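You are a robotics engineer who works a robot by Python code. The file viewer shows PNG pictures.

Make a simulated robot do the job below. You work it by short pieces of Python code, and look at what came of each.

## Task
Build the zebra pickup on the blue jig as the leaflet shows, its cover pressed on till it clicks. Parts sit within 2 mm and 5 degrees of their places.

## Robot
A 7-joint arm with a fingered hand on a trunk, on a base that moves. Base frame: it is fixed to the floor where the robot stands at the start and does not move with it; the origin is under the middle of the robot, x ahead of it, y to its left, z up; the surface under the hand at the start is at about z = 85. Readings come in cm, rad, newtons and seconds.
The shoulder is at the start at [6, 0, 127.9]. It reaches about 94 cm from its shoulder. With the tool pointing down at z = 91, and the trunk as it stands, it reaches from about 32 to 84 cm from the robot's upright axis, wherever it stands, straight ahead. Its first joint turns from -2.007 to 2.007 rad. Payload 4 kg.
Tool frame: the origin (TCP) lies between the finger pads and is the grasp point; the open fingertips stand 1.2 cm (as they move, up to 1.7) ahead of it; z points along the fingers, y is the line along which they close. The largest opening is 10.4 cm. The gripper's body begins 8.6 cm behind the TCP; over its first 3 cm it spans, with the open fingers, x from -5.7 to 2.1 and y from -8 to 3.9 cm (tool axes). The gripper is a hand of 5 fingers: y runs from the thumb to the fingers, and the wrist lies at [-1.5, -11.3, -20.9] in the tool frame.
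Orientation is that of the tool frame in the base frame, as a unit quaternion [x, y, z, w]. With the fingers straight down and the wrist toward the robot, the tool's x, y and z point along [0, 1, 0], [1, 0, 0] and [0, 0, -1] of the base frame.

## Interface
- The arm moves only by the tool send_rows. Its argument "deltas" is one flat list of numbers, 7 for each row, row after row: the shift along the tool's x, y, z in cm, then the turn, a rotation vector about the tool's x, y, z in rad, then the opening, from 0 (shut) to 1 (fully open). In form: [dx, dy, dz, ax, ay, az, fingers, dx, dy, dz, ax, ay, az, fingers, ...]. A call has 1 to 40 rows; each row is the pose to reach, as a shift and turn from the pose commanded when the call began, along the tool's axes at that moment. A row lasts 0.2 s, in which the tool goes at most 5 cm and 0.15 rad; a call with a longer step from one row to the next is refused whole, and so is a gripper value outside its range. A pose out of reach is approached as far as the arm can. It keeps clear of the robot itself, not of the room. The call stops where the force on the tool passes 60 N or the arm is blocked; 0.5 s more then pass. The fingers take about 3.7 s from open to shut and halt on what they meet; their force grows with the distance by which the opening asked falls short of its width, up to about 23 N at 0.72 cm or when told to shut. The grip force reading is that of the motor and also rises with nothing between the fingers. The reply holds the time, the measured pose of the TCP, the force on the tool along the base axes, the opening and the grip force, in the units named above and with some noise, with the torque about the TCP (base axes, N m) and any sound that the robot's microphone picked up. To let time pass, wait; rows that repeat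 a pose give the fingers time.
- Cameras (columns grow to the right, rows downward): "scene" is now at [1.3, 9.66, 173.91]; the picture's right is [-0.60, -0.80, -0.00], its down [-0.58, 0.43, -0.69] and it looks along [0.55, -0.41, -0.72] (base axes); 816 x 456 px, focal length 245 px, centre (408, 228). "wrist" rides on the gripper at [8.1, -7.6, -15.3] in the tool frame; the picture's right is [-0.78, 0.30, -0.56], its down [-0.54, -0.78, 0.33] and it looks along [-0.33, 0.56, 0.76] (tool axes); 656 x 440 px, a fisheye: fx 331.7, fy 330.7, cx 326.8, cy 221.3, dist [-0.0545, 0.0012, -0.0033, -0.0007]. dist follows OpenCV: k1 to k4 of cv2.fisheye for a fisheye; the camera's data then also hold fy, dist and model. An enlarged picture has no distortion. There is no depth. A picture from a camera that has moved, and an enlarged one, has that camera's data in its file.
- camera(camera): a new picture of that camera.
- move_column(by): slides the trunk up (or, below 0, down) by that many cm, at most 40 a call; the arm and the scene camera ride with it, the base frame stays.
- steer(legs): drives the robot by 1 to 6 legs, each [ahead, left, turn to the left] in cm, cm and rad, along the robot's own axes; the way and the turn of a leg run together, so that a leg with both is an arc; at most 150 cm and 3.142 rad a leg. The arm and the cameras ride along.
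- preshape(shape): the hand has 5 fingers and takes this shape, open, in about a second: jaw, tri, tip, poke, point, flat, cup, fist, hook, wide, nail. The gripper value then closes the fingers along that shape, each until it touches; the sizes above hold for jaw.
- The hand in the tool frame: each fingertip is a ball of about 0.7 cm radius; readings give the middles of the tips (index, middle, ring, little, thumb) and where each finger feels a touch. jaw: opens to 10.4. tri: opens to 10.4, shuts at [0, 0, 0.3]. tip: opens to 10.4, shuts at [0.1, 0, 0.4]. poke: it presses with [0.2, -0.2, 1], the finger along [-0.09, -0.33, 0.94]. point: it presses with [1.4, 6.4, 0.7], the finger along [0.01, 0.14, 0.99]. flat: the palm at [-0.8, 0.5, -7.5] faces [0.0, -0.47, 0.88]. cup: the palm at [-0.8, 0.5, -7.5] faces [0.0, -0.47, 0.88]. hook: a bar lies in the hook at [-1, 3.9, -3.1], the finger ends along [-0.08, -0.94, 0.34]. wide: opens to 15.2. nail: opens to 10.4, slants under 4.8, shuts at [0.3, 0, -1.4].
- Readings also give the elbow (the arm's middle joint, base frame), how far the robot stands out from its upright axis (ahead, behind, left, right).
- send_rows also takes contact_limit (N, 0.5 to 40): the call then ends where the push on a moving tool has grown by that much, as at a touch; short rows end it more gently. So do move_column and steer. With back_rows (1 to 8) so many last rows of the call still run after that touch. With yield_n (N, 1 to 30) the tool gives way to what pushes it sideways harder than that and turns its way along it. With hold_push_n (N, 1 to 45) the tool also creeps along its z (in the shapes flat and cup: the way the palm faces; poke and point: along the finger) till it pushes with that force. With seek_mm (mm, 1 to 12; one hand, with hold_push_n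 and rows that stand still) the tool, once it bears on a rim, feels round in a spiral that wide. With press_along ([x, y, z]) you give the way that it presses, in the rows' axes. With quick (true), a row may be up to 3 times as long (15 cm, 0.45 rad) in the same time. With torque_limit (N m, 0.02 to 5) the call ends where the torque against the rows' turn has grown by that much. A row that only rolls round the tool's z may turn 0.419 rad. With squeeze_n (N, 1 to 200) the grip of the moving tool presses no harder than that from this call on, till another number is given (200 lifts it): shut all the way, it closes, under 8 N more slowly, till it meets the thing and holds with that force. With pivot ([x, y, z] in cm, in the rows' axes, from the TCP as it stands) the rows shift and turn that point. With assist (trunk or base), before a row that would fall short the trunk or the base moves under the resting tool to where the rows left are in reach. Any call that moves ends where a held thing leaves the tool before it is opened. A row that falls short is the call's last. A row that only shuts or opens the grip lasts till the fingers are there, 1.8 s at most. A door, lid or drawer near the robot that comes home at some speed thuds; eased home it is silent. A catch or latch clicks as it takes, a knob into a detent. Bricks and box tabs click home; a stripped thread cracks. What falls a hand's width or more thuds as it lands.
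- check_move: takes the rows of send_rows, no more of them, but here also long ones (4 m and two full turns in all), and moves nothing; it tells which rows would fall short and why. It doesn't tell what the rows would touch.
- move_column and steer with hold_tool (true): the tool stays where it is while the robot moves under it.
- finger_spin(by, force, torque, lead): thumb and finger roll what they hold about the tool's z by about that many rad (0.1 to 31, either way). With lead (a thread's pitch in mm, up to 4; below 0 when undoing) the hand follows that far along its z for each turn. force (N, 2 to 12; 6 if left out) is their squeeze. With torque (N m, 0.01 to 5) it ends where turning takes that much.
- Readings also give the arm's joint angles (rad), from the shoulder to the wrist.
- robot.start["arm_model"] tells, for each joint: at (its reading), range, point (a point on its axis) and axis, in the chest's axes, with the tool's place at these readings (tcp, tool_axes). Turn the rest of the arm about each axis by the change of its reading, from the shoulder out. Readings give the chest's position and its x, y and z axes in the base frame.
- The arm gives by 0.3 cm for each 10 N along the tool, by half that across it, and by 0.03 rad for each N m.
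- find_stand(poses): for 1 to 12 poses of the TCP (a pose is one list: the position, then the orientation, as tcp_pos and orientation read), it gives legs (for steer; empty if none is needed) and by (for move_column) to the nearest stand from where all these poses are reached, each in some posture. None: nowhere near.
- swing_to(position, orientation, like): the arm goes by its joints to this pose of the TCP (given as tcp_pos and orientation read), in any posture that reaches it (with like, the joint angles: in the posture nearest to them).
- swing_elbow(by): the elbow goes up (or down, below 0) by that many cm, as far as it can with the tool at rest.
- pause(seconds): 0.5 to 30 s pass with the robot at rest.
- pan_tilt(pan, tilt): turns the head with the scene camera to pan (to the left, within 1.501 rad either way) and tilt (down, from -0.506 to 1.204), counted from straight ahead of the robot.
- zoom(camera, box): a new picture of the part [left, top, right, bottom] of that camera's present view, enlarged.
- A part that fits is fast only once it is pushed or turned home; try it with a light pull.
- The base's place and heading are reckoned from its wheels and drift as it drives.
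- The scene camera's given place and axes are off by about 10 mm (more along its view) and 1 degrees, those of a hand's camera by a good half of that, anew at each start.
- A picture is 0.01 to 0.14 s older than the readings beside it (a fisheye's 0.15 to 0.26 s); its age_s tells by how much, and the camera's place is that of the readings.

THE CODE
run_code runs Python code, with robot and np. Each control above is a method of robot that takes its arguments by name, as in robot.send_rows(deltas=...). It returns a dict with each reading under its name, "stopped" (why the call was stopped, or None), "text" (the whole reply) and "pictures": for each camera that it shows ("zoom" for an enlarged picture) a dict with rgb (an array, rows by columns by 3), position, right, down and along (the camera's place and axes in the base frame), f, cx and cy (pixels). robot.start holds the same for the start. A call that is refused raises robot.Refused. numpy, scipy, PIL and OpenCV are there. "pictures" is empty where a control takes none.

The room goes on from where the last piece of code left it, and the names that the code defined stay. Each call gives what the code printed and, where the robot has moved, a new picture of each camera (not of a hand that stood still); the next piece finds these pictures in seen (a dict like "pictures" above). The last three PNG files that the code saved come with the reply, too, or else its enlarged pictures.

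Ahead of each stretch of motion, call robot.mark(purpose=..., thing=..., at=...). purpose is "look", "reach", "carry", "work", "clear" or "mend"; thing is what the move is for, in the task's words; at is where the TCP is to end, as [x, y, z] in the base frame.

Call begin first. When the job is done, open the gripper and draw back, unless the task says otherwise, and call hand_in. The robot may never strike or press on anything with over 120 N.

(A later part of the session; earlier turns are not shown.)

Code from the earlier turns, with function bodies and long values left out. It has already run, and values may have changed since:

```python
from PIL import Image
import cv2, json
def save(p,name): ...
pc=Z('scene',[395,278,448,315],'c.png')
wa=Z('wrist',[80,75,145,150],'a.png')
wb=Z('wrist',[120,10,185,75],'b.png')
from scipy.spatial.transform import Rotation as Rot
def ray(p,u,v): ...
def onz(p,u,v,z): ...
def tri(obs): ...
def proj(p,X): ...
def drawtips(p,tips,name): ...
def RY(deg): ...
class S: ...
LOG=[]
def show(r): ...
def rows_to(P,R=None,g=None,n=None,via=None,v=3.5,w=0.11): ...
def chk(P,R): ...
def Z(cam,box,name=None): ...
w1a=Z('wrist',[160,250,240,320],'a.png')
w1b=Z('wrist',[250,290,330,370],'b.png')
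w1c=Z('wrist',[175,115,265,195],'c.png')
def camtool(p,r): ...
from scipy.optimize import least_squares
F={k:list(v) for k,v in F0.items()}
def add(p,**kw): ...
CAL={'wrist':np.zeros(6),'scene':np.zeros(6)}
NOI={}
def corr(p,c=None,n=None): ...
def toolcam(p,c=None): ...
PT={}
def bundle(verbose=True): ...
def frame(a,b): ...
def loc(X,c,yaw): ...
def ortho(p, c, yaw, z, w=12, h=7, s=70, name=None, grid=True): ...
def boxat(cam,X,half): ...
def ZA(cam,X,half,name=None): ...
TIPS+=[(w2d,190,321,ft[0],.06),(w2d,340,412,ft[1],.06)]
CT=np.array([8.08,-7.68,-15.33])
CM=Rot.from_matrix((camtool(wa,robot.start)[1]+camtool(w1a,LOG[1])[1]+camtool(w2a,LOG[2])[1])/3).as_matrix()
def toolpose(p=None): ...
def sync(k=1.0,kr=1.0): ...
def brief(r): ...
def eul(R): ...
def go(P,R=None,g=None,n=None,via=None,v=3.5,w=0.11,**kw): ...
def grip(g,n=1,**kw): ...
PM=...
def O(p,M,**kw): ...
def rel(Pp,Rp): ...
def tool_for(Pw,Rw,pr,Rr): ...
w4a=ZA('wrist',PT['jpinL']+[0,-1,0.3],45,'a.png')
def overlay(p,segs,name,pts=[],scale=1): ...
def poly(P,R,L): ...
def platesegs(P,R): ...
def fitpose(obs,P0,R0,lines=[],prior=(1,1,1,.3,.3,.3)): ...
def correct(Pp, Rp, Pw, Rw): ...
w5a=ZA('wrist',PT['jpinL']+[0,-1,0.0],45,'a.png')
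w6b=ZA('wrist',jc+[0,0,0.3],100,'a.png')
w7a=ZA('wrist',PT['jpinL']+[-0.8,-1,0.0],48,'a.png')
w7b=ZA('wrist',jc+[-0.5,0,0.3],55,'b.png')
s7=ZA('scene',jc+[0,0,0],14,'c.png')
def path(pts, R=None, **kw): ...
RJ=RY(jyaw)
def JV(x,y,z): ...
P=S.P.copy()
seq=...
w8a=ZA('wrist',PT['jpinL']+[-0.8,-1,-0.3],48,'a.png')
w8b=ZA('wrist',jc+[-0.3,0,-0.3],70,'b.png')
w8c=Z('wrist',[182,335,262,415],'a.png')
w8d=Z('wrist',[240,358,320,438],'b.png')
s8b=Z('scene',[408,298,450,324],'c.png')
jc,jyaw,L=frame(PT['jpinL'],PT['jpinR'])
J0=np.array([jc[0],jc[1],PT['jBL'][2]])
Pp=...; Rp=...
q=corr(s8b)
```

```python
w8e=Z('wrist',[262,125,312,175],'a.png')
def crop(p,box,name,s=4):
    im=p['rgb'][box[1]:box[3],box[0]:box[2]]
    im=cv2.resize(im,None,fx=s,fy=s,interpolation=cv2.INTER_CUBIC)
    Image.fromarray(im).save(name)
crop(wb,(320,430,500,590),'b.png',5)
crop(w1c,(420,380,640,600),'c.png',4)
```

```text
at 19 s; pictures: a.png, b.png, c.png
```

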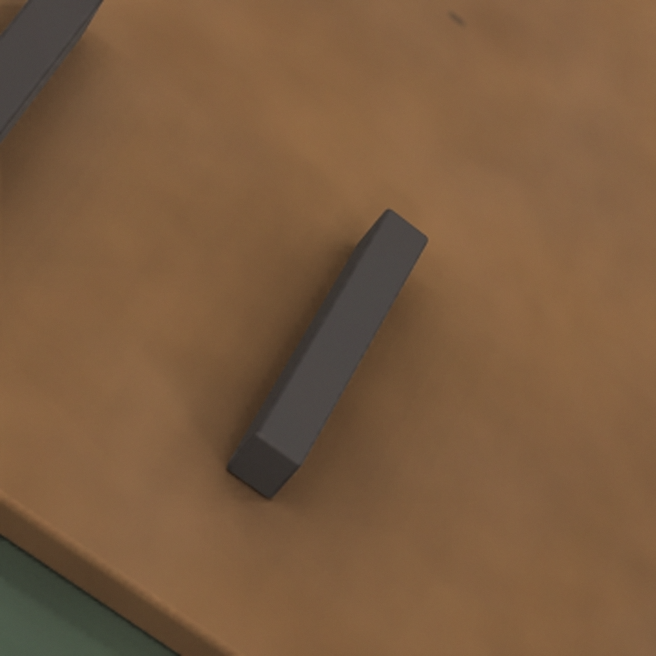

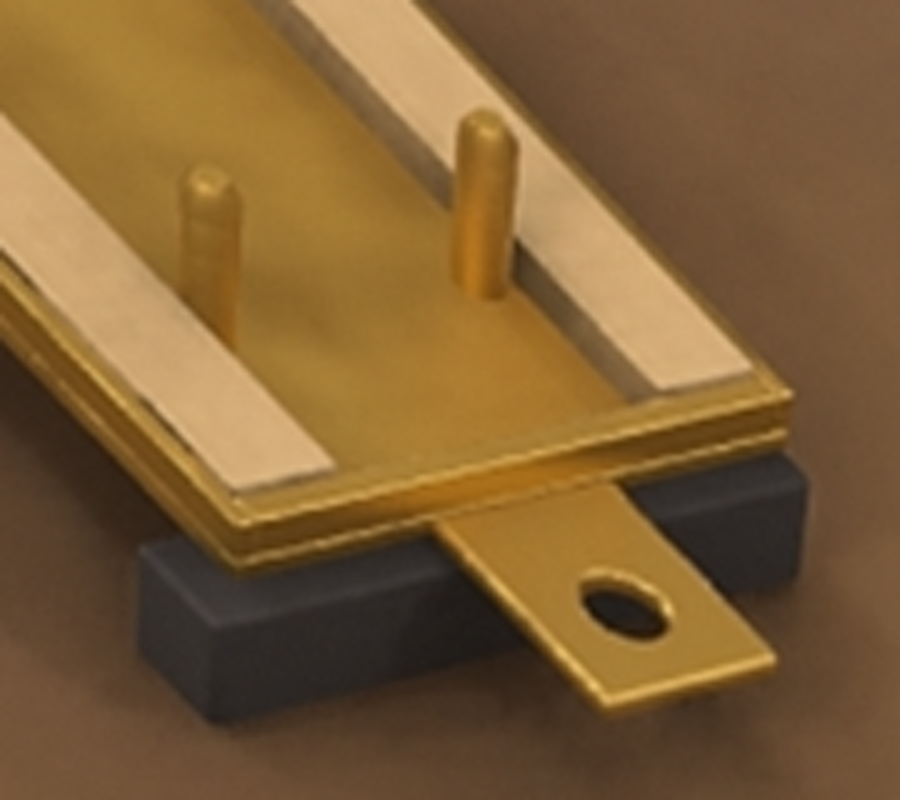

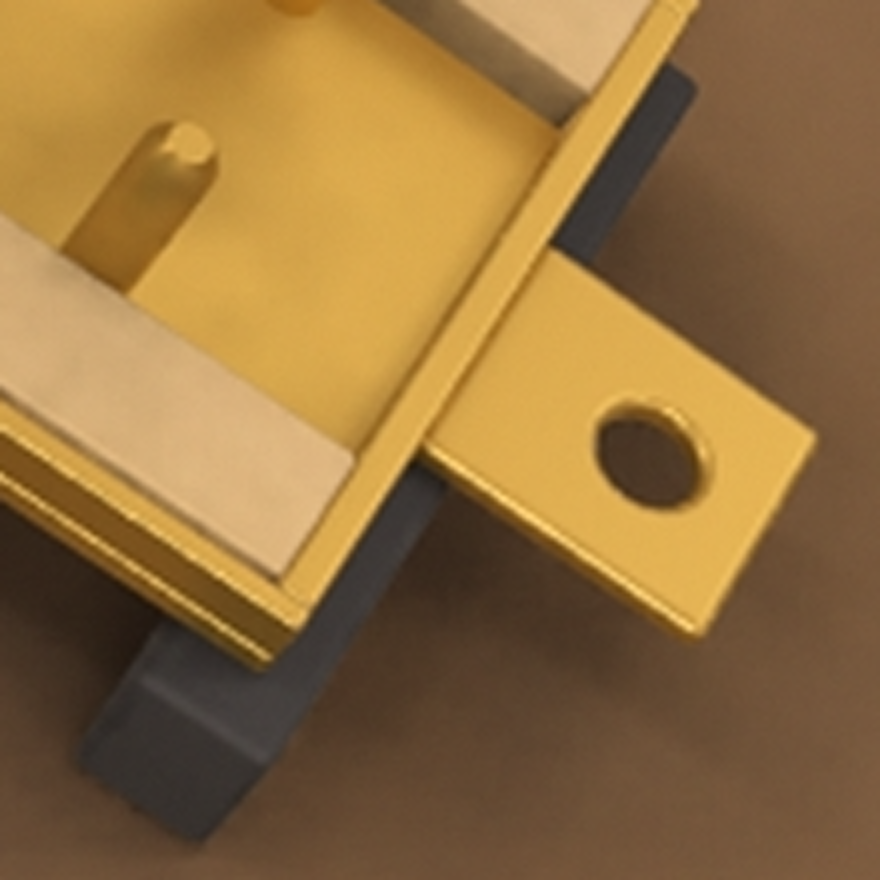

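```python
add(w7a,jpinL=(261,200),jBL=(235,69),jFL=(104,320),jFLb=(25,374))
add(w8a,jFLb=(54,355)); add(w1a,jFLb=(214,385)); add(wa,jFLb=(137,247)); add(pc,jFLb=(275,322))
add(w8e,restT=(302,464),restB=(269,499),restT2=(258,433)); add(wb,restT=(320+216/5,430+628/5),restB=(320+216/5,430+724/5),restT2=(320+138/5,430+549/5)); add(w1c,restT=(420+274/4,380+760/4),restB=(420+200/4,380+845/4),restT2=(420+137/4,380+682/4))
bundle(False)
for k in ('restT','restT2','restB','jFLb','jFRb','jFL','jpinL','jpinR','bdBR','screwL','holeL'): print(k,PT[k])
jc,jyaw,L=frame(PT['jpinL'],PT['jpinR']); J0=np.array([jc[0],jc[1],PT['jBL'][2]])
P7,R7=fitpose(O(w7a,PM,holeL=(207,294),pBL=(497,335),pFL=(400,523),rBL=(388,145),eBL=(182,207),eFL=(121,327))+O(w7b,PM,pBR=(533,341),pBL=(206,196),pFL=(124,355))+O(s7,PM,rFL=(327,383),rFR=(572,258)),np.array([jc[0],jc[1],89.2]),RY(jyaw)*Rot.from_rotvec([-0.5,0,0]),prior=(2,2,2,1,1,1))
for k in ('holeL','holeR','bFL','bFR','bBL','bBR'): print(k,loc(P7+R7.apply(PM[k]),J0,jyaw))
for x in (3,-3): print('jig edge in plate frame',R7.inv().apply(J0+JV(x,-1.36,0)-P7))
print('pin R top in plate',R7.inv().apply(PT['jpinR']-P7))
overlay(w7a,platesegs(P7,R7),'a.png',pts=[P7+R7.apply(PM[k]) for k in PM]); overlay(s7,platesegs(P7,R7),'b.png',pts=[P7+R7.apply(PM[k]) for k in PM]+[PT['jFLb'],PT['jFL'],PT['jFRb'],PT['screwL']])
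```

```text
cost 27.592245177354723 wrist [-0.115 -0.574 -0.405] [0.279 0.632 0.235] sd [0.062 0.071 0.211] [0.163 0.14  0.106] 
scene [-0.295  0.119  1.774] [0.696 0.25  0.473]
restT [ 48.225 -20.744  86.25 ]
restT2 [ 48.357 -20.194  86.254]
restB [ 48.223 -20.734  85.465]
jFLb [ 37.205 -17.936  86.094]
jFRb [ 34.66  -27.115  86.106]
jFL [ 37.234 -17.938  88.271]
jpinL [ 38.38  -18.891  89.027]
jpinR [ 36.157 -26.873  89.016]
bdBR [ 39.098 -31.166  85.901]
screwL [ 38.959 -16.823  85.993]
holeL [ 52.336 -13.897  86.383]
pose [ 36.745 -22.663  89.177] euler [ -3.48  -33.312  -8.018] rel(x,y,z deg) [-4.851  0.41  -6.326] sd [0.023 0.023 0.044] [0.774 0.501 0.214] 
 res [-0.7 -2.2 -0.3 -0.2 -0.  -1.4  5.1  5.6  0.9  0.2 -1.8  2.   0.  -0.2  0.3 -0.6 -0.7  0.7 -1.7  0.   0.9 -1.2]
holeL [ 4.196 -0.969  0.694]
holeR [-4.054 -0.155  1.115]
bFL [ 3.191 -2.334 -0.378]
bFR [-3.448 -1.679 -0.039]
bBL [3.593 0.698 1.632]
bBR [-3.046  1.353  1.971]
jig edge in plate frame [ 3.034 -0.838  0.348]
jig edge in plate frame [-2.929 -1.493  0.28 ]
pin R top in plate [-4.235 -0.085  0.395]
at 19 s; pictures: a.png, b.png
```

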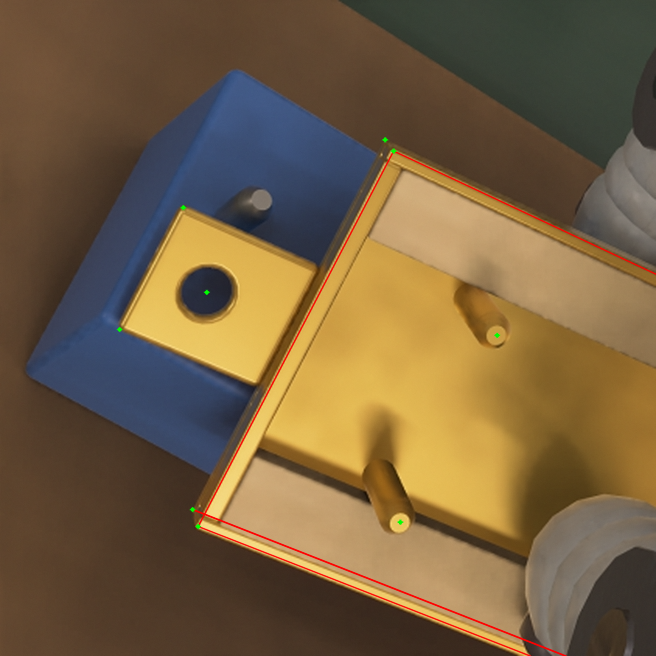

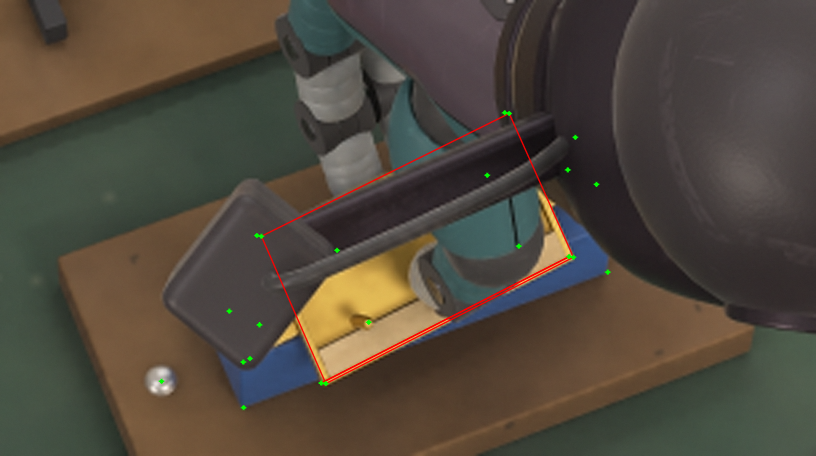

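```python
pyaw=-18.4; RP=RY(pyaw)
def V(R,x,y,z): return R.apply([x,y,-z])
A=Pp+V(RP,0,-3.0,0); A[2]=88.3
print(chk(A,RP)); print(chk(A+V(RP,0,-2.3,-3.5),RP))
robot.mark(purpose='mend',thing='base plate',at=[float(A[0]),float(A[1]),86.0])
brief(robot.preshape(shape='nail')); S.g=1.0
r=go(A,RP,g=4.7/10.4,via=[A+[1,0,3.0]],n=11)
n1=Z('wrist',[285,195,385,295],'a.png'); n2=Z('wrist',[275,285,375,385],'b.png'); s9=ZA('scene',A+[1,0,-1],20,'c.png')
```

```text
every row is in reach
fingertips at the last pose, as now bent (base frame): [[31.1, -20.7, 87.8], [30.6, -22.3, 87.8], [27.1, -22.8, 93.7], [26.7, -23.8, 94.4], [26.2, -19.9, 87.9]]
every row is in reach
fingertips at the last pose, as now bent (base frame): [[28.9, -20.0, 84.3], [28.4, -21.6, 84.3], [24.9, -22.1, 90.2], [24.5, -23.1, 90.9], [24.0, -19.2, 84.4]]
t: 20.2; tcp_pos: [37.92, -23.06, 90.55]; ft_force: [0.0, 0.2, -0.1]; wrist_torque: [-0.03, 0.0, -0.02]; opening: 9.72; finger_force: 0.0; fingertips: [[-0.07, 5.77, 0.23], [-0.9, -0.4, -4.37], [-2.51, -0.72, -5.45], [-3.53, -0.84, -6.18], [0.0, -5.89, 0.1]]
t: 23.1; tcp_pos: [28.62, -20.66, 88.15]; ft_force: [-0.2, 0.5, 0.0]; wrist_torque: [0.0, -0.01, 0.03]; opening: 4.37; finger_force: 0.0; fingertips: [[0.15, 3.03, -1.33], [-0.9, -0.33, -4.72], [-2.52, -0.72, -5.58], [-3.6, -0.81, -6.34], [0.05, -3.12, -1.45]]; joints allow a turn about the tool's z of: [0.524, -4.189]
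  cmd [ 28.355 -20.537  88.3  ] is [ 28.606 -20.764  88.063] err [ 0.251 -0.227 -0.237] euler [ -0.117  -0.123 -18.072] stopped None
at 23 s; pictures: scene, wrist, a.png, b.png, c.png
```

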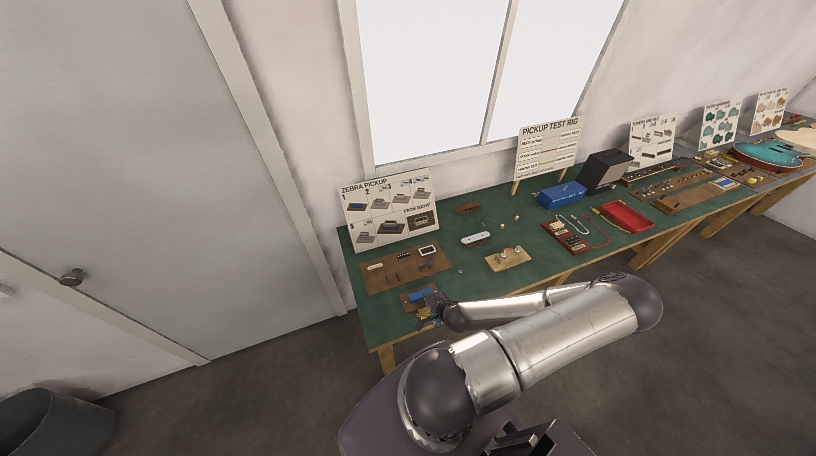

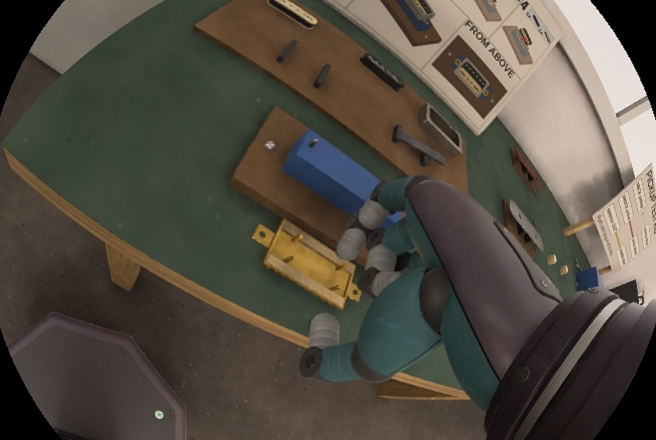

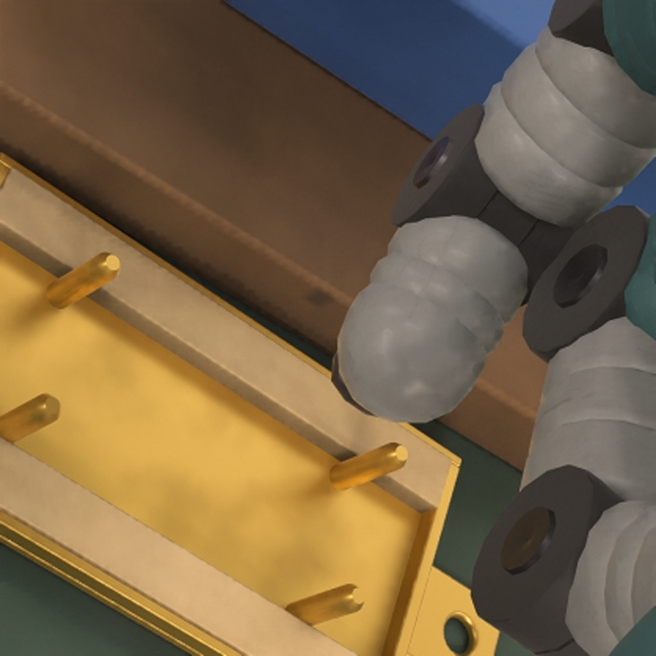

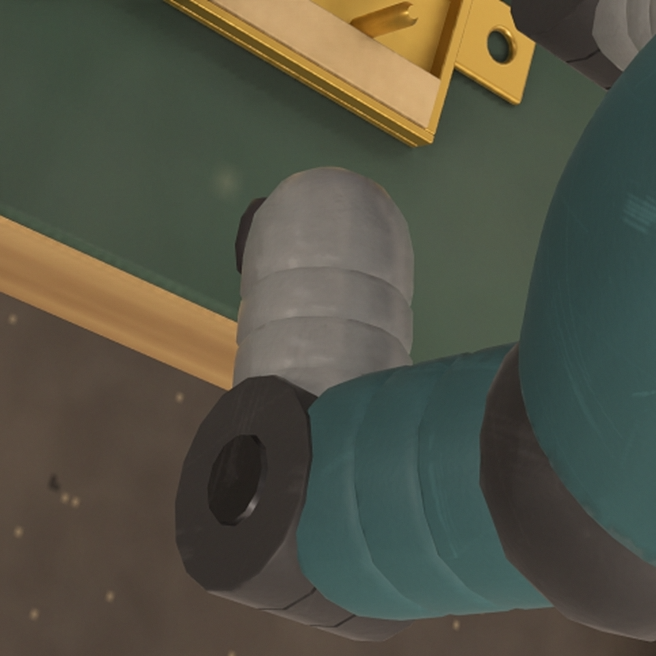

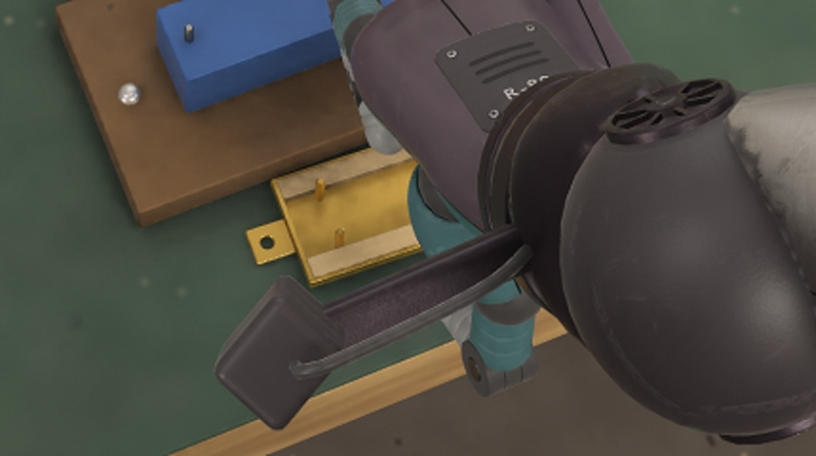

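```python
S.P=S.P+np.array([0.12,-0.18,-0.2])
m9=Z('wrist',[385,115,455,178]); c9=Z('wrist',[412,95,472,160])
B=Pp+V(RP,-0.17,-0.45-2.7,0); B[2]=84.45
r=go(B+[0,0,1.0],RP,g=0.377,n=4)
r=go(B,RP,n=8,contact_limit=2)
w10=ZA('wrist',Pp,75,'a.png'); save(m9,'b.png'); save(c9,'c.png')
```

```text
t: 24.6; tcp_pos: [28.26, -20.57, 85.48]; ft_force: [-0.1, -0.6, 0.9]; wrist_torque: [0.02, 0.02, -0.04]; opening: 4.08; finger_force: 0.0; fingertips: [[0.08, 2.71, -1.37], [-0.88, -0.35, -4.66], [-2.52, -0.72, -5.58], [-3.71, -0.79, -6.17], [0.17, -2.72, -1.43]]; joints allow a turn about the tool's z of: [1.222, -5.411]
  cmd [ 28.159 -20.651  85.45 ] is [ 28.207 -20.576  85.506] err [0.048 0.075 0.056] euler [  0.053   0.052 -18.067] stopped None
t: 26.7; tcp_pos: [28.22, -20.6, 84.44]; ft_force: [0.3, 1.1, 1.6]; wrist_torque: [-0.03, -0.01, -0.02]; opening: 4.12; finger_force: 0.1; fingertips: [[0.08, 2.71, -1.37], [-0.88, -0.35, -4.66], [-2.52, -0.72, -5.58], [-3.71, -0.79, -6.17], [0.17, -2.72, -1.43]]; touch: [[0.56, 2.41, -0.69], -, -, -, -]; joints allow a turn about the tool's z of: [1.396, -5.411]
  cmd [ 28.159 -20.651  84.45 ] is [ 28.195 -20.624  84.47 ] err [0.037 0.027 0.02 ] euler [  0.028  -0.028 -18.008] stopped None
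at 27 s; pictures: scene, wrist, a.png, b.png, c.png
```

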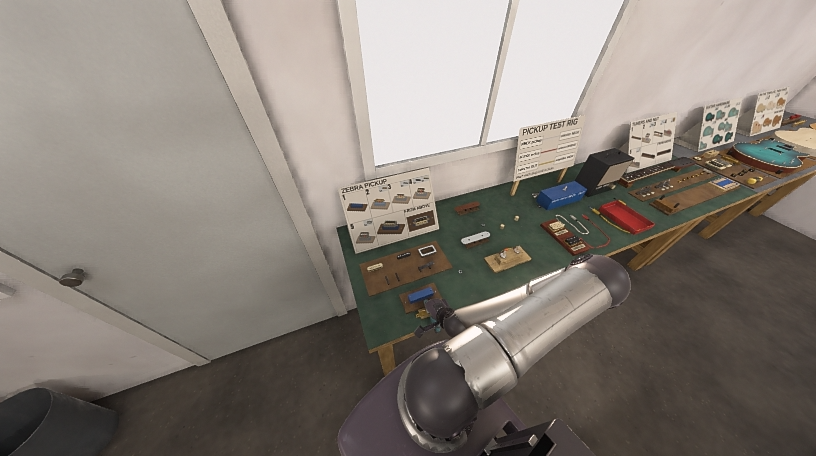

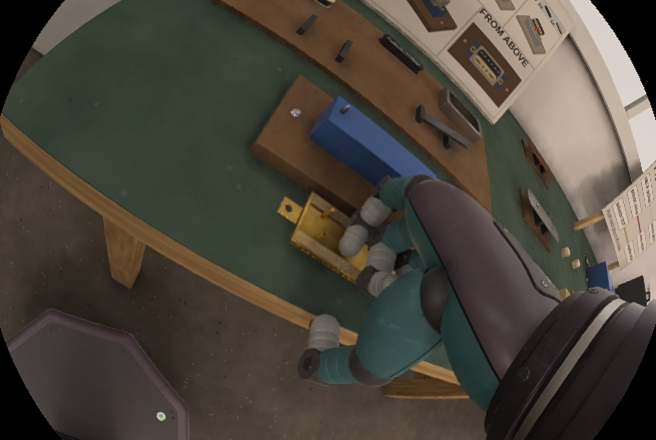

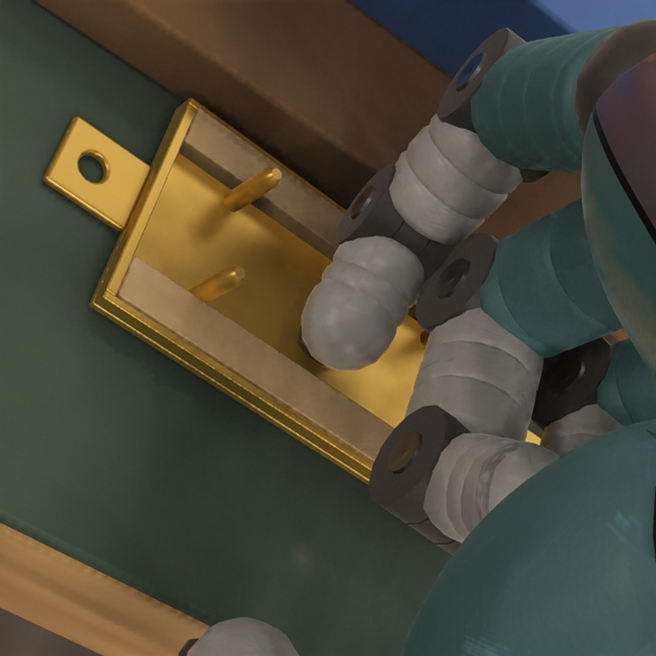

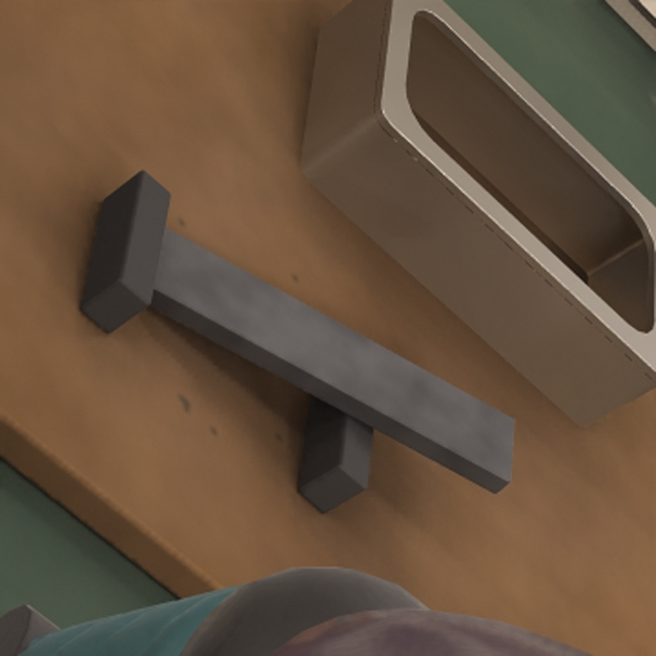

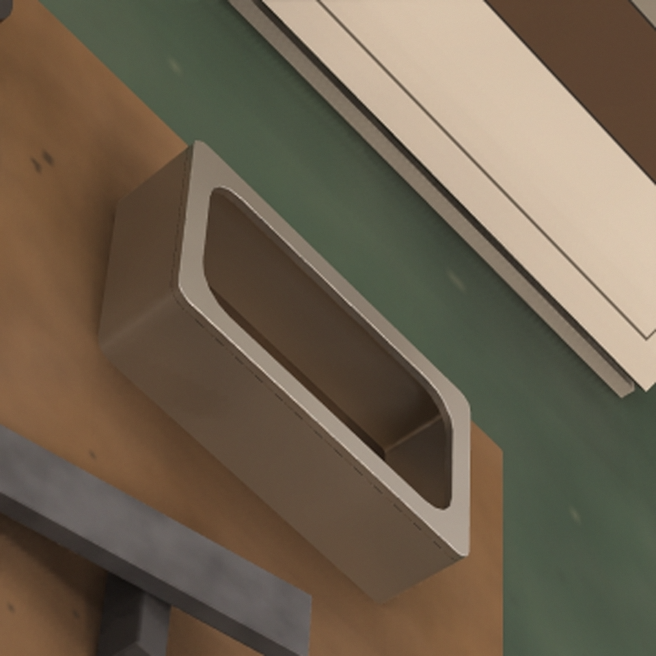

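```python
r=go(S.P+JV(0,-2.25,0),RP,n=8,contact_limit=8)
w11=ZA('wrist',Pp+JV(0,-2.1,0),75,'a.png'); s11=ZA('scene',Pp+JV(0,-2.1,0),18,'b.png')
```

```text
t: 28.8; tcp_pos: [25.91, -20.21, 84.47]; ft_force: [0.5, 0.2, 1.9]; wrist_torque: [0.01, -0.06, -0.01]; opening: 3.94; finger_force: 0.1; fingertips: [[0.07, 2.65, -1.41], [-0.88, -0.35, -4.66], [-2.52, -0.72, -5.58], [-3.71, -0.79, -6.17], [0.17, -2.72, -1.43]]; touch: [[0.39, 2.27, -0.69], -, -, -, -]; joints allow a turn about the tool's z of: [0.349, -5.411]
  cmd [ 25.991 -20.049  84.45 ] is [ 25.961 -20.163  84.448] err [-0.029 -0.115 -0.002] euler [ -0.011  -0.121 -18.033] stopped None
at 29 s; pictures: scene, wrist, a.png, b.png
```

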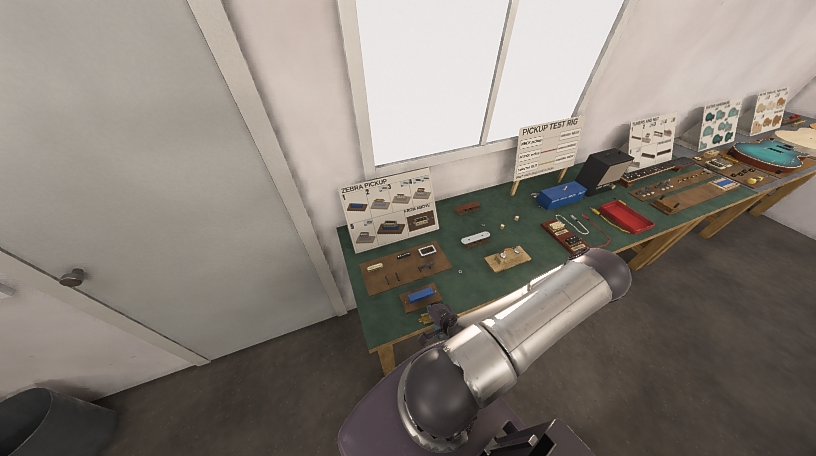

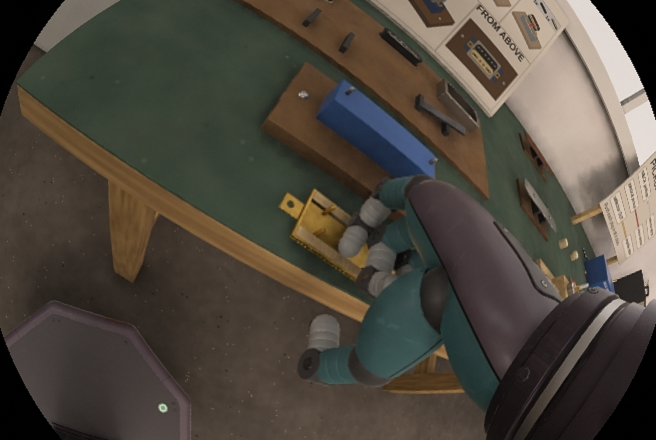

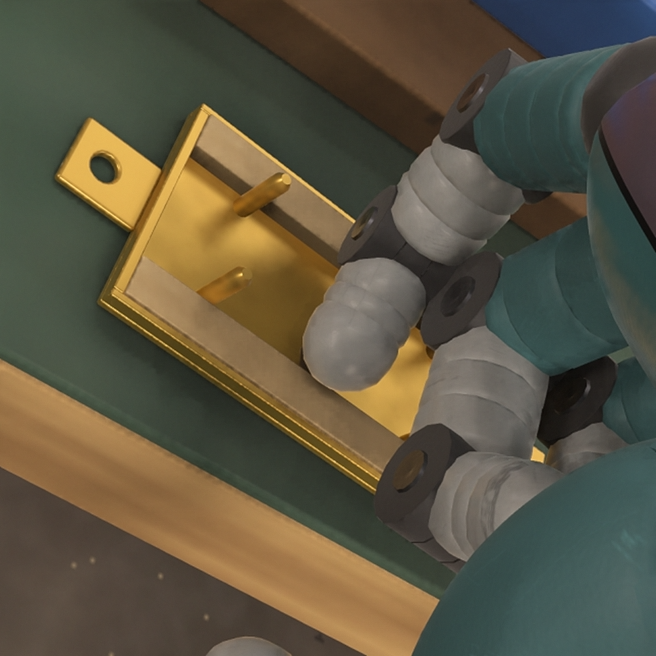

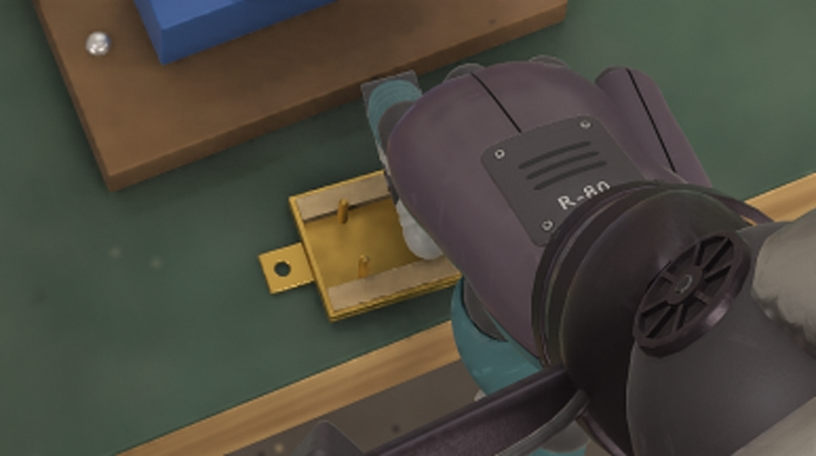

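```python
Pp,Rp=fitpose(O(w11,PM,holeL=(105,168),pBL=(286,178),pFL=(247,273),rBL=(205,103),eBL=(90,116),eFL=(54,175),bFL=(97,302))+O(s11,PM,holeL=(282,268)),np.array([29.1,-20.9,85.116]),RY(-20),lines=[(w11,PM['bFL'],PM['bFR'],(374,495)),(w11,PM['rBL'],PM['rBR'],(356,221))],prior=(3,3,.01,.002,.002,1))
print('in jig frame',loc(Pp,J0,jyaw))
q=corr(w11); print('edge',loc(onz(q,0,360,84.98),J0,jyaw),loc(onz(q,438,598,84.98),J0,jyaw),'board',loc(onz(q,200,2,84.98),J0,jyaw),loc(onz(q,415,155,84.98),J0,jyaw))
j11=ZA('wrist',jc,75,'a.png')
```

```text
pose [ 29.062 -21.007  85.113] euler [ -0.039   0.035 -20.269] rel(x,y,z deg) [ 0.035 -0.039  0.269] sd [0.014 0.013 0.011] [0.121 0.123 0.239] 
 res [-1.3 -2.1  1.6  0.8  0.6  2.  -0.5 -0.9 -0.1 -1.9  2.5 -0.2 -1.7  1.8  0.4  2.7 -0.4  2.1]
in jig frame [-0.395 -8.408 -3.16 ]
edge [  3.995 -11.35   -3.293] [ -3.46  -11.312  -3.293] board [ 3.258 -4.352 -3.293] [-1.254 -4.376 -3.293]
at 29 s; pictures: a.png
```

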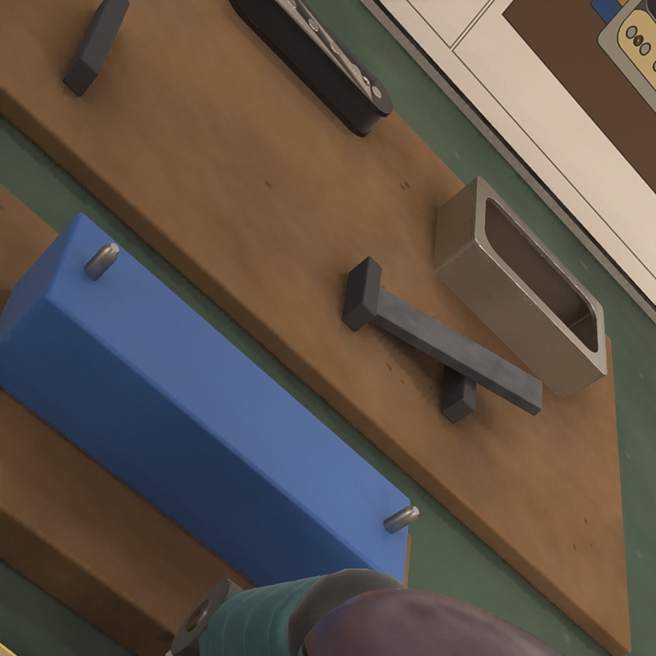

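```python
add(j11,jpinL=(115,248),jpinR=(415,511),jBL=(80,212),jBR=(411,502),jFL=(47,291),restB=(79,97),mBR=(542,382),mFR=(542,409),spot4=(389,368))
add(s11,screwL=(98,44))
for k in ['jpinL','jpinR','jBL','jBR','jFL','restB','mBR','spot4','screwL']:
    p,u,v=F[k][-1]; print(k,loc(onz(corr(p),u,v,PT[k][2]),PT[k],jyaw))
print(S.last['robot x, y, heading'],S.last['chest position'],S.last['joint angles'])
a=ZA('wrist',J0+JV(7,-3.5,-2.8),28,'a.png'); b=ZA('wrist',Pp+V(Rp,3.5,-1,0),28,'b.png')
print(tri([(corr(a),0,0),(corr(s11),0,0)]))
```

```text
jpinL [ 0.033 -0.377 -0.   ]
jpinR [ 0.176 -0.381 -0.   ]
jBL [ 0.042 -0.362 -0.   ]
jBR [ 0.109 -0.359 -0.   ]
jFL [ 0.047 -0.205 -0.   ]
restB [ 0.05 -0.49 -0.  ]
mBR [ 0.207 -0.444 -0.   ]
spot4 [ 0.204 -0.504 -0.   ]
screwL [ 0.009  0.001 -0.   ]
[-0.05, -0.17, 0.002] [-0.04, -0.06, 127.83] [1.696, 1.405, 0.412, 2.257, -0.351, -0.7, -1.054]
(array([ 43.642, -14.783,  80.8  ]), [1.96, 1.96])
at 29 s; pictures: a.png, b.png
```

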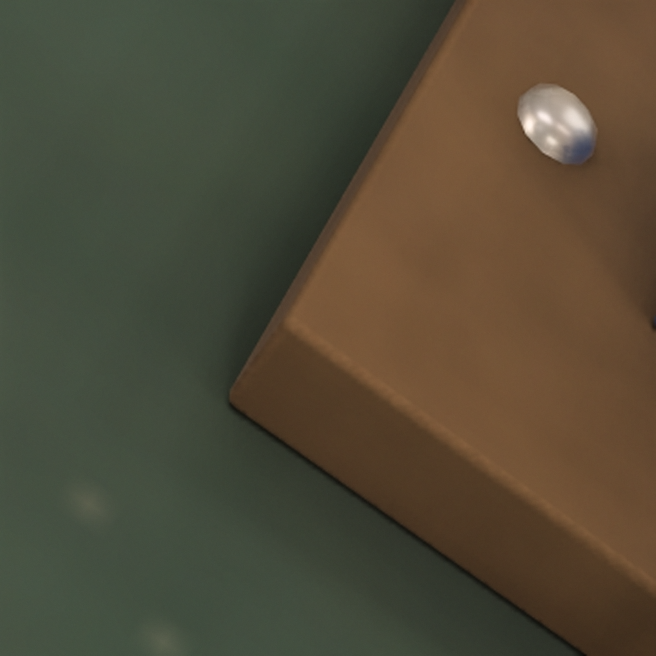

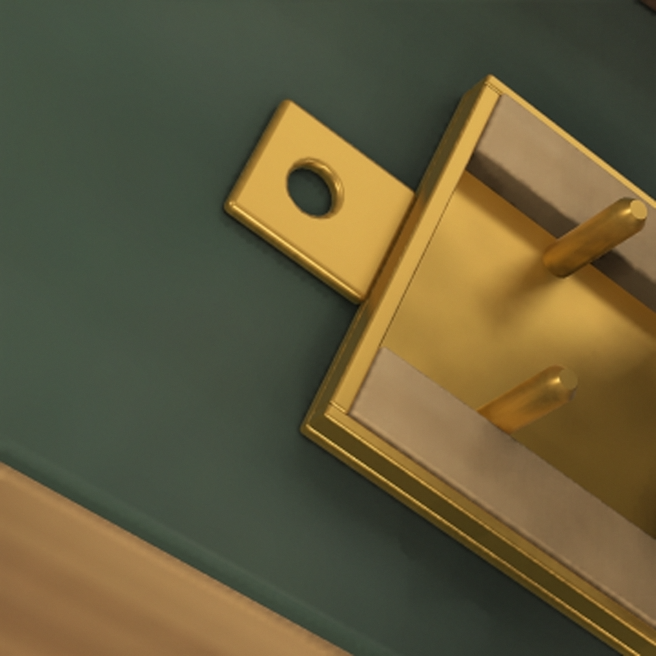

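```python
a11,b11=a,b
add(a11,bdFL=(286,322),bdFLb=(229,402),screwL=(557,124),ts1=(87,503),ts2=(162,641))
add(s11,ts1=(115,253),ts2=(156,264)); add(s8b,ts1=(55,357),ts2=(106,370),bdFL=(46,262),bdFLb=(51,281))
add(n2,q_holeR=(502,44),tspot=(226,181)); add(n1,q_pBL=(110,264),q_pBR=(399,454)); add(m9,mBR=(515,420),mFR=(512,479),spot4=(184,403)); add(c9,spot2=(49,159),spot3=(37,164))
add(w10,q_holeL=(94,167),q_pBL=(275,174),tspot=(302,558))
add(j11,spot2=(408,185),spot3=(403,187))
add(w1a,bs1=(347,17)); add(wa,bs1=(300,170)); add(w4a,bs1=(110,9)); add(pc,bs1=(191,209)); add(w5a,bs1=(103,18),jpinL=(226,292),jBL=(197,149)); add(w6b,bs1=(108,87),screwL=(20,187))
add(w6b,bs2=(432,561),bs3=(379,570)); add(wa,bs2=(440,624),bs3=(365,595),bs4=(568,429)); add(pc,bs2=(625,246),bs3=(595,280),bs4=(443,113)); add(w1b,bs3=(318,636),bs4=(289,24)); add(w8b,bs4=(467,215)); add(w8d,bs3=(641,163)); add(s8b,bs2=(570,20),bs3=(531,64))
add(w6b,bdBL=(58,26),bdFR=(455,618)); add(wa,bdBL=(277,112)); add(pc,bdBL=(131,209),bdFR=(668,262)); add(s8b,bdFR=(626,42))
LEVEL=[['jpinL','jpinR'],['jBL','jFL','jFR','jBR'],['crL','crR','bkL','bkR'],['spot1','spot2','spot3','spot4'],['cvBL','cvFL','cvFR','cvBR'],['ts1','ts2','tspot'],['bs1','bs2','bs3','bs4'],['q_holeL','q_holeR'],['holeL','holeR'],['bdBL','bdBR','bdFR']]
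DIST=[('holeL','holeR',8.3),('q_holeL','q_holeR',8.3),('jpinL','jpinR',8.3)]
from scipy.sparse import lil_matrix
def bundle(verbose=True):
    keys=[k for k in F if len({(o[0]['cam'],o[0]['stop']) for o in F[k]})>1]
    stops=sorted({(o[0]['cam'],o[0]['stop']) for k in keys for o in F[k]})
    x0=np.r_[CAL['wrist'],CAL['scene'],np.concatenate([NOI.get(s,np.zeros(6)) for s in stops]),np.concatenate([PT[k] if k in PT else tri([(corr(p),u,v) for p,u,v in F[k]])[0] for k in keys])]
    ob=[(i,p,u,v) for i,k in enumerate(keys) for p,u,v in F[k]]
    ki=np.array([o[0] for o in ob]); si=np.array([stops.index((o[1]['cam'],o[1]['stop'])) for o in ob]); ci=np.array([o[1]['cam']=='scene' for o in ob]).astype(int)
    Mo=np.array([np.array([o[1]['right'],o[1]['down'],o[1]['along']]).T for o in ob]); Po=np.array([o[1]['position'] for o in ob])
    fo=np.array([o[1]['f'] for o in ob]); uv=np.array([(o[2]-o[1]['cx'],o[3]-o[1]['cy']) for o in ob])
    sg=np.array([[.12]*3+[.0025]*3 if s[0]=='wrist' else [.03]*3+[.0005]*3 for s in stops])
    def res(x,det=False):
        c=x[:12].reshape(2,6); n=x[12:12+6*len(stops)].reshape(-1,6); XX=x[12+6*len(stops):].reshape(-1,3); X=dict(zip(keys,XX))
        out=[c[0,:3]/.6,c[0,3:]/.011,c[1,:3]/1.2,c[1,3:]/.018,(n/sg).ravel()]
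        cc=c[ci]+n[si]
        d=np.einsum('nji,nj->ni',Mo,XX[ki]-Po)-cc[:,:3]
        d=Rot.from_rotvec(cc[:,3:]).inv().apply(d)
        e=d[:,:2]/d[:,2:]*fo[:,None]-uv; out.append(e.ravel()/1.5)
        if det:
            for o,ee in zip(ob,e):
                if np.abs(ee).max()>3: print('  res',keys[o[0]],o[1]['cam'],o[1]['stop'],ee)
        Rw=Rot.from_rotvec(c[0,3:]).inv()
        for p,u,v,t,s_ in TIPS:
            d=Rw.apply(CM.T@(np.array(t)-CT)-c[0,:3]); out.append((d[:2]-np.array([u-p['cx'],v-p['cy']])/p['f']*d[2])/s_)
        for L in LEVEL:
            z=np.array([X[k][2] for k in L if k in X]); out.append((z-z.mean())/.015)
        for a_,b_,l in DIST: out.append([(np.linalg.norm(X[a_]-X[b_])-l)/.01])
        return np.concatenate(out)
    sol=least_squares(res,x0,loss='soft_l1',x_scale='jac',max_nfev=40)
    x=sol.x; CAL['wrist']=x[:6]; CAL['scene']=x[6:12]
    for i,s in enumerate(stops): NOI[s]=x[12+6*i:18+6*i]
    PT.update(dict(zip(keys,x[12+6*len(stops):].reshape(-1,3))))
    sd=np.sqrt(np.diag(np.linalg.inv(sol.jac.T@sol.jac)))
    print('cost',sol.cost,'wrist',x[:3],np.degrees(x[3:6]),'sd',sd[:3],np.degrees(sd[3:6]),'\nscene',x[6:9],np.degrees(x[9:12]))
    res(x,True)
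    if verbose:
        for s in stops:
            M=Mo[list(si).index(stops.index(s))]
            if s[0]=='wrist': print(s,M@NOI[s][:3],np.degrees(M@NOI[s][3:]))
        for k in keys: print(k,PT[k])
TIPS+=[(n1,415,343,LOG[11]['fingertips'][0],.06),(n2,331,251,LOG[11]['fingertips'][4],.06),(w10,346,325,LOG[13]['fingertips'][0],.06),(w11,350,345,LOG[14]['fingertips'][0],.06)]
print(len(LOG),n1['stop'],w10['stop'],w11['stop'])
bundle()
for p,u,v,t,s_ in TIPS:
    q=toolcam(p); print(t,(proj(q,t)-(u,v))*((np.array(t)-q['position'])@q['along'])/p['f'])
```

```text
15 12 14 15
cost 145.51529347587893 wrist [-0.13  -0.563 -0.827] [0.354 0.609 0.266] sd [0.061 0.079 0.26 ] [0.186 0.149 0.161] 
scene [-0.262 -0.014  1.172] [0.651 0.202 0.486]
  res jFL wrist 15 [-0.367  3.731]
  res jFRb wrist 0 [-3.456  1.11 ]
  res bs3 wrist 2 [-120.198   17.83 ]
('wrist', 0) [0.02  0.003 0.029] [-0.044  0.058 -0.068]
('wrist', 2) [-0.07   0.009  0.077] [-0.002  0.017  0.005]
('wrist', 3) [ 0.027 -0.007  0.018] [-0.007  0.018 -0.053]
('wrist', 7) [-0.053  0.01  -0.029] [0.026 0.024 0.047]
('wrist', 8) [ 0.059 -0.046 -0.094] [-0.031 -0.019 -0.   ]
('wrist', 9) [ 0.03   0.01  -0.087] [ 0.001 -0.002 -0.036]
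('wrist', 10) [-0.004 -0.005 -0.052] [-0.019  0.003  0.127]
('wrist', 12) [-0.013  0.047  0.022] [ 0.117 -0.023  0.042]
('wrist', 14) [-0.034 -0.028  0.009] [-0.005  0.002 -0.028]
('wrist', 15) [0.047 0.    0.098] [-0.076 -0.051 -0.013]
jpinL [ 38.185 -18.683  89.301]
jpinR [ 35.952 -26.677  89.293]
jBL [ 39.661 -18.455  88.562]
jFL [ 37.034 -17.722  88.568]
jFR [ 34.503 -26.921  88.566]
jBR [ 37.094 -27.637  88.565]
jFRb [ 34.45  -26.913  86.391]
screwR [ 35.381 -28.749  86.357]
holeL [ 52.183 -13.669  86.661]
holeR [ 49.96  -21.666  86.661]
pBL [ 52.45  -15.957  87.777]
pBR [ 51.383 -19.819  87.791]
pFL [ 50.737 -15.491  87.804]
pFR [ 49.67  -19.345  87.792]
crL [ 60.142 -13.977  86.747]
crR [ 59.086 -17.831  86.751]
bkL [ 57.834 -27.506  86.751]
bkR [ 56.776 -31.37   86.751]
mBL [ 48.21  -31.371  86.112]
mFL [ 47.025 -31.048  86.095]
mFR [ 45.437 -36.774  87.405]
mBR [ 46.708 -37.155  87.374]
cvBL [ 55.526 -36.219  87.316]
cvFL [ 51.578 -35.12   87.316]
cvFR [ 49.673 -41.995  87.315]
cvBR [ 53.617 -43.071  87.315]
screwL [ 38.741 -16.599  86.34 ]
bdBR [ 38.889 -30.955  86.213]
rBL [ 53.706 -14.953  86.943]
rFL [ 50.208 -13.947  86.921]
rBR [ 51.917 -21.368  86.96 ]
rFR [ 48.513 -20.379  86.885]
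spot1 [ 57.884 -14.484  85.707]
spot2 [ 55.255 -34.468  85.706]
spot3 [ 54.93  -34.155  85.703]
spot4 [ 45.615 -31.914  85.703]
tspot [ 27.484 -21.228  85.106]
q_holeL [ 32.333 -17.411  85.256]
q_pBL [ 32.5   -19.73   86.362]
q_pFL [ 30.808 -19.131  86.509]
q_rBL [ 33.81  -18.703  85.61 ]
q_eBL [ 33.036 -17.058  85.321]
q_holeR [ 29.718 -25.288  85.257]
q_pBR [ 31.25  -23.54   86.337]
q_pFR [ 29.549 -22.953  86.423]
q_rBR [ 31.712 -25.105  85.505]
q_eBR [ 30.09  -26.055  85.099]
q_eFR [ 28.986 -25.622  85.203]
jFLb [ 37.01  -17.721  86.383]
restT [ 48.064 -20.527  86.507]
restB [ 48.068 -20.519  85.711]
restT2 [ 48.194 -19.975  86.51 ]
bdFL [ 35.196 -14.409  86.301]
bdFLb [ 35.213 -14.432  85.171]
ts1 [ 33.724 -13.463  85.106]
ts2 [ 32.754 -14.221  85.105]
bs1 [ 41.72  -17.994  86.319]
bs2 [ 32.443 -28.071  86.321]
bs3 [ 32.152 -26.552  86.32 ]
bs4 [ 39.493 -26.559  86.324]
bdBL [ 42.897 -16.535  86.214]
bdFR [ 31.261 -28.832  86.213]
[0.56, 5.78, 0.3] [0.024 0.064]
[-1.09, 5.93, 0.38] [ 0.015 -0.087]
[-2.8, 5.89, -0.04] [-0.008  0.068]
[0.05, -5.88, 0.24] [-0.038 -0.235]
[0.8, 3.66, 0.43] [-0.008  0.039]
[-0.94, 3.68, 0.37] [ 0.011 -0.032]
[0.04, -3.83, 0.32] [-0.034 -0.068]
[0.79, 3.31, 0.5] [-0.024 -0.016]
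[-0.78, 3.41, 0.36] [-0.044 -0.146]
[0.15, 3.03, -1.33] [ 0.077 -0.371]
[0.05, -3.12, -1.45] [-0.117  0.529]
[0.08, 2.71, -1.37] [0.005 0.017]
[0.07, 2.65, -1.41] [0.037 0.035]
at 29 s; pictures: none, as the robot has not moved
```

```python
F['bs3']=[o for o in F['bs3'] if o[0] is not w1b]
TIPS[:]=[t for t in TIPS if t[0] is not n1 and t[0] is not n2]
ZFIX=[('q_holeL',85.1,.05),('spot1',85.52,.07)]
import inspect
_lsq=least_squares
def bundle(verbose=True):
    keys=[k for k in F if len({(o[0]['cam'],o[0]['stop']) for o in F[k]})>1]
    stops=sorted({(o[0]['cam'],o[0]['stop']) for k in keys for o in F[k]})
    x0=np.r_[CAL['wrist'],CAL['scene'],np.concatenate([NOI.get(s,np.zeros(6)) for s in stops]),np.concatenate([PT[k] if k in PT else tri([(corr(p),u,v) for p,u,v in F[k]])[0] for k in keys])]
    ob=[(i,p,u,v) for i,k in enumerate(keys) for p,u,v in F[k]]
    ki=np.array([o[0] for o in ob]); si=np.array([stops.index((o[1]['cam'],o[1]['stop'])) for o in ob]); ci=np.array([o[1]['cam']=='scene' for o in ob]).astype(int)
    Mo=np.array([np.array([o[1]['right'],o[1]['down'],o[1]['along']]).T for o in ob]); Po=np.array([o[1]['position'] for o in ob])
    fo=np.array([o[1]['f'] for o in ob]); uv=np.array([(o[2]-o[1]['cx'],o[3]-o[1]['cy']) for o in ob])
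    sg=np.array([[.08]*3+[.0015]*3 if s[0]=='wrist' else [.03]*3+[.0005]*3 for s in stops])
    def res(x,det=False):
        c=x[:12].reshape(2,6); n=x[12:12+6*len(stops)].reshape(-1,6); XX=x[12+6*len(stops):].reshape(-1,3); X=dict(zip(keys,XX))
        out=[c[0,:3]/.6,c[0,3:]/.011,c[1,:3]/1.2,c[1,3:]/.018,(n/sg).ravel()]
        cc=c[ci]+n[si]
        d=np.einsum('nji,nj->ni',Mo,XX[ki]-Po)-cc[:,:3]
        d=Rot.from_rotvec(cc[:,3:]).inv().apply(d)
        e=d[:,:2]/d[:,2:]*fo[:,None]-uv; out.append(e.ravel()/1.5)
        if det:
            for o,ee in zip(ob,e):
                if np.abs(ee).max()>3: print('  res',keys[o[0]],o[1]['cam'],o[1]['stop'],ee)
        Rw=Rot.from_rotvec(c[0,3:]).inv()
        for p,u,v,t,s_ in TIPS:
            d=Rw.apply(CM.T@(np.array(t)-CT)-c[0,:3]); out.append((d[:2]-np.array([u-p['cx'],v-p['cy']])/p['f']*d[2])/s_)
        for L in LEVEL:
            z=np.array([X[k][2] for k in L if k in X]); out.append((z-z.mean())/.015)
        for a_,b_,l in DIST: out.append([(np.linalg.norm(X[a_]-X[b_])-l)/.01])
        for k,z,s_ in ZFIX: out.append([(X[k][2]-z)/s_])
        return np.concatenate(out)
    sol=least_squares(res,x0,loss='soft_l1',x_scale='jac',max_nfev=40)
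    x=sol.x; CAL['wrist']=x[:6]; CAL['scene']=x[6:12]
    for i,s in enumerate(stops): NOI[s]=x[12+6*i:18+6*i]
    PT.update(dict(zip(keys,x[12+6*len(stops):].reshape(-1,3))))
    print('cost',sol.cost,'wrist',x[:3],np.degrees(x[3:6]),'scene',x[6:9],np.degrees(x[9:12]))
    res(x,True)
    for s in stops[-30 if verbose else -2:]:
        M=Mo[list(si).index(stops.index(s))]
        if s[0]=='wrist': print(s,M@NOI[s][:3],np.degrees(M@NOI[s][3:]))
    global jc,jyaw,J0,RJ
    jc,jyaw,L=frame(PT['jpinL'],PT['jpinR']); J0=np.array([jc[0],jc[1],PT['jBL'][2]]); RJ=RY(jyaw)
    print('jig',jc,jyaw,J0[2],'table',PT['ts1'][2],'tray',PT['spot1'][2],'board',PT['bs1'][2])
bundle()
Pp,Rp=fitpose(O(w11,PM,holeL=(105,168),pBL=(286,178),pFL=(247,273),rBL=(205,103),eBL=(90,116),eFL=(54,175),bFL=(97,302))+O(s11,PM,holeL=(282,268)),np.array([29.1,-20.9,PT['q_holeL'][2]]),RY(-20),lines=[(w11,PM['bFL'],PM['bFR'],(374,495)),(w11,PM['rBL'],PM['rBR'],(356,221))],prior=(3,3,.01,.002,.002,1))
print('in jig frame',loc(Pp,J0,jyaw)); zt=PT['ts1'][2]
q=corr(w11); print('edge',loc(onz(q,0,360,zt),J0,jyaw),loc(onz(q,438,598,zt),J0,jyaw),'board',loc(onz(q,200,2,zt),J0,jyaw),loc(onz(q,415,155,zt),J0,jyaw))
q=corr(b11); print('edge',loc(onz(q,0,443,zt),J0,jyaw),loc(onz(q,0,462,zt),J0,jyaw))
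```

```text
cost 41.122664864255825 wrist [-0.107 -0.543 -0.593] [0.366 0.594 0.237] scene [-0.173  0.011  1.416] [0.655 0.172 0.474]
  res jFL wrist 15 [-0.43   3.806]
  res jFRb wrist 0 [-3.086  1.117]
('wrist', 0) [ 0.009 -0.024  0.014] [-0.046  0.044 -0.072]
('wrist', 2) [-0.06   0.008  0.059] [-0.012  0.012  0.02 ]
('wrist', 3) [ 0.021 -0.004  0.008] [ 0.002  0.001 -0.027]
('wrist', 7) [-0.05   0.017 -0.028] [0.016 0.019 0.018]
('wrist', 8) [ 0.056 -0.049 -0.076] [-0.006 -0.018 -0.021]
('wrist', 9) [ 0.018  0.014 -0.053] [ 0.004 -0.002 -0.013]
('wrist', 10) [ 0.001 -0.005 -0.033] [0.01  0.013 0.065]
('wrist', 12) [-0.003  0.066  0.005] [ 0.07  -0.01   0.049]
('wrist', 14) [-0.029 -0.021  0.009] [-0.004  0.003 -0.015]
('wrist', 15) [ 0.057 -0.004  0.098] [-0.062 -0.051 -0.008]
jig [ 37.17  -22.81   89.118] -15.551762525547685 88.38332228369921 table 84.95039521117101 tray 85.52416295455652 board 86.14568291342583
pose [ 29.204 -21.081  85.096] euler [  0.011  -0.004 -20.245] rel(x,y,z deg) [-0.004  0.011  0.245] sd [0.017 0.013 0.01 ] [0.113 0.114 0.276] 
 res [-0.4 -1.3 -0.7  1.4 -1.   0.8 -1.4  1.   1.1 -0.2  4.4  0.4 -0.5  0.1 -1.6 -5.3  1.7 -0.5]
in jig frame [-0.47  -8.138 -3.287]
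edge [  3.937 -11.133  -3.433] [ -3.654 -11.089  -3.433] board [ 3.187 -3.993 -3.433] [-1.412 -4.015 -3.433]
edge [  5.033 -10.995  -3.433] [  4.977 -11.123  -3.433]
at 29 s; pictures: none, as the robot has not moved
```

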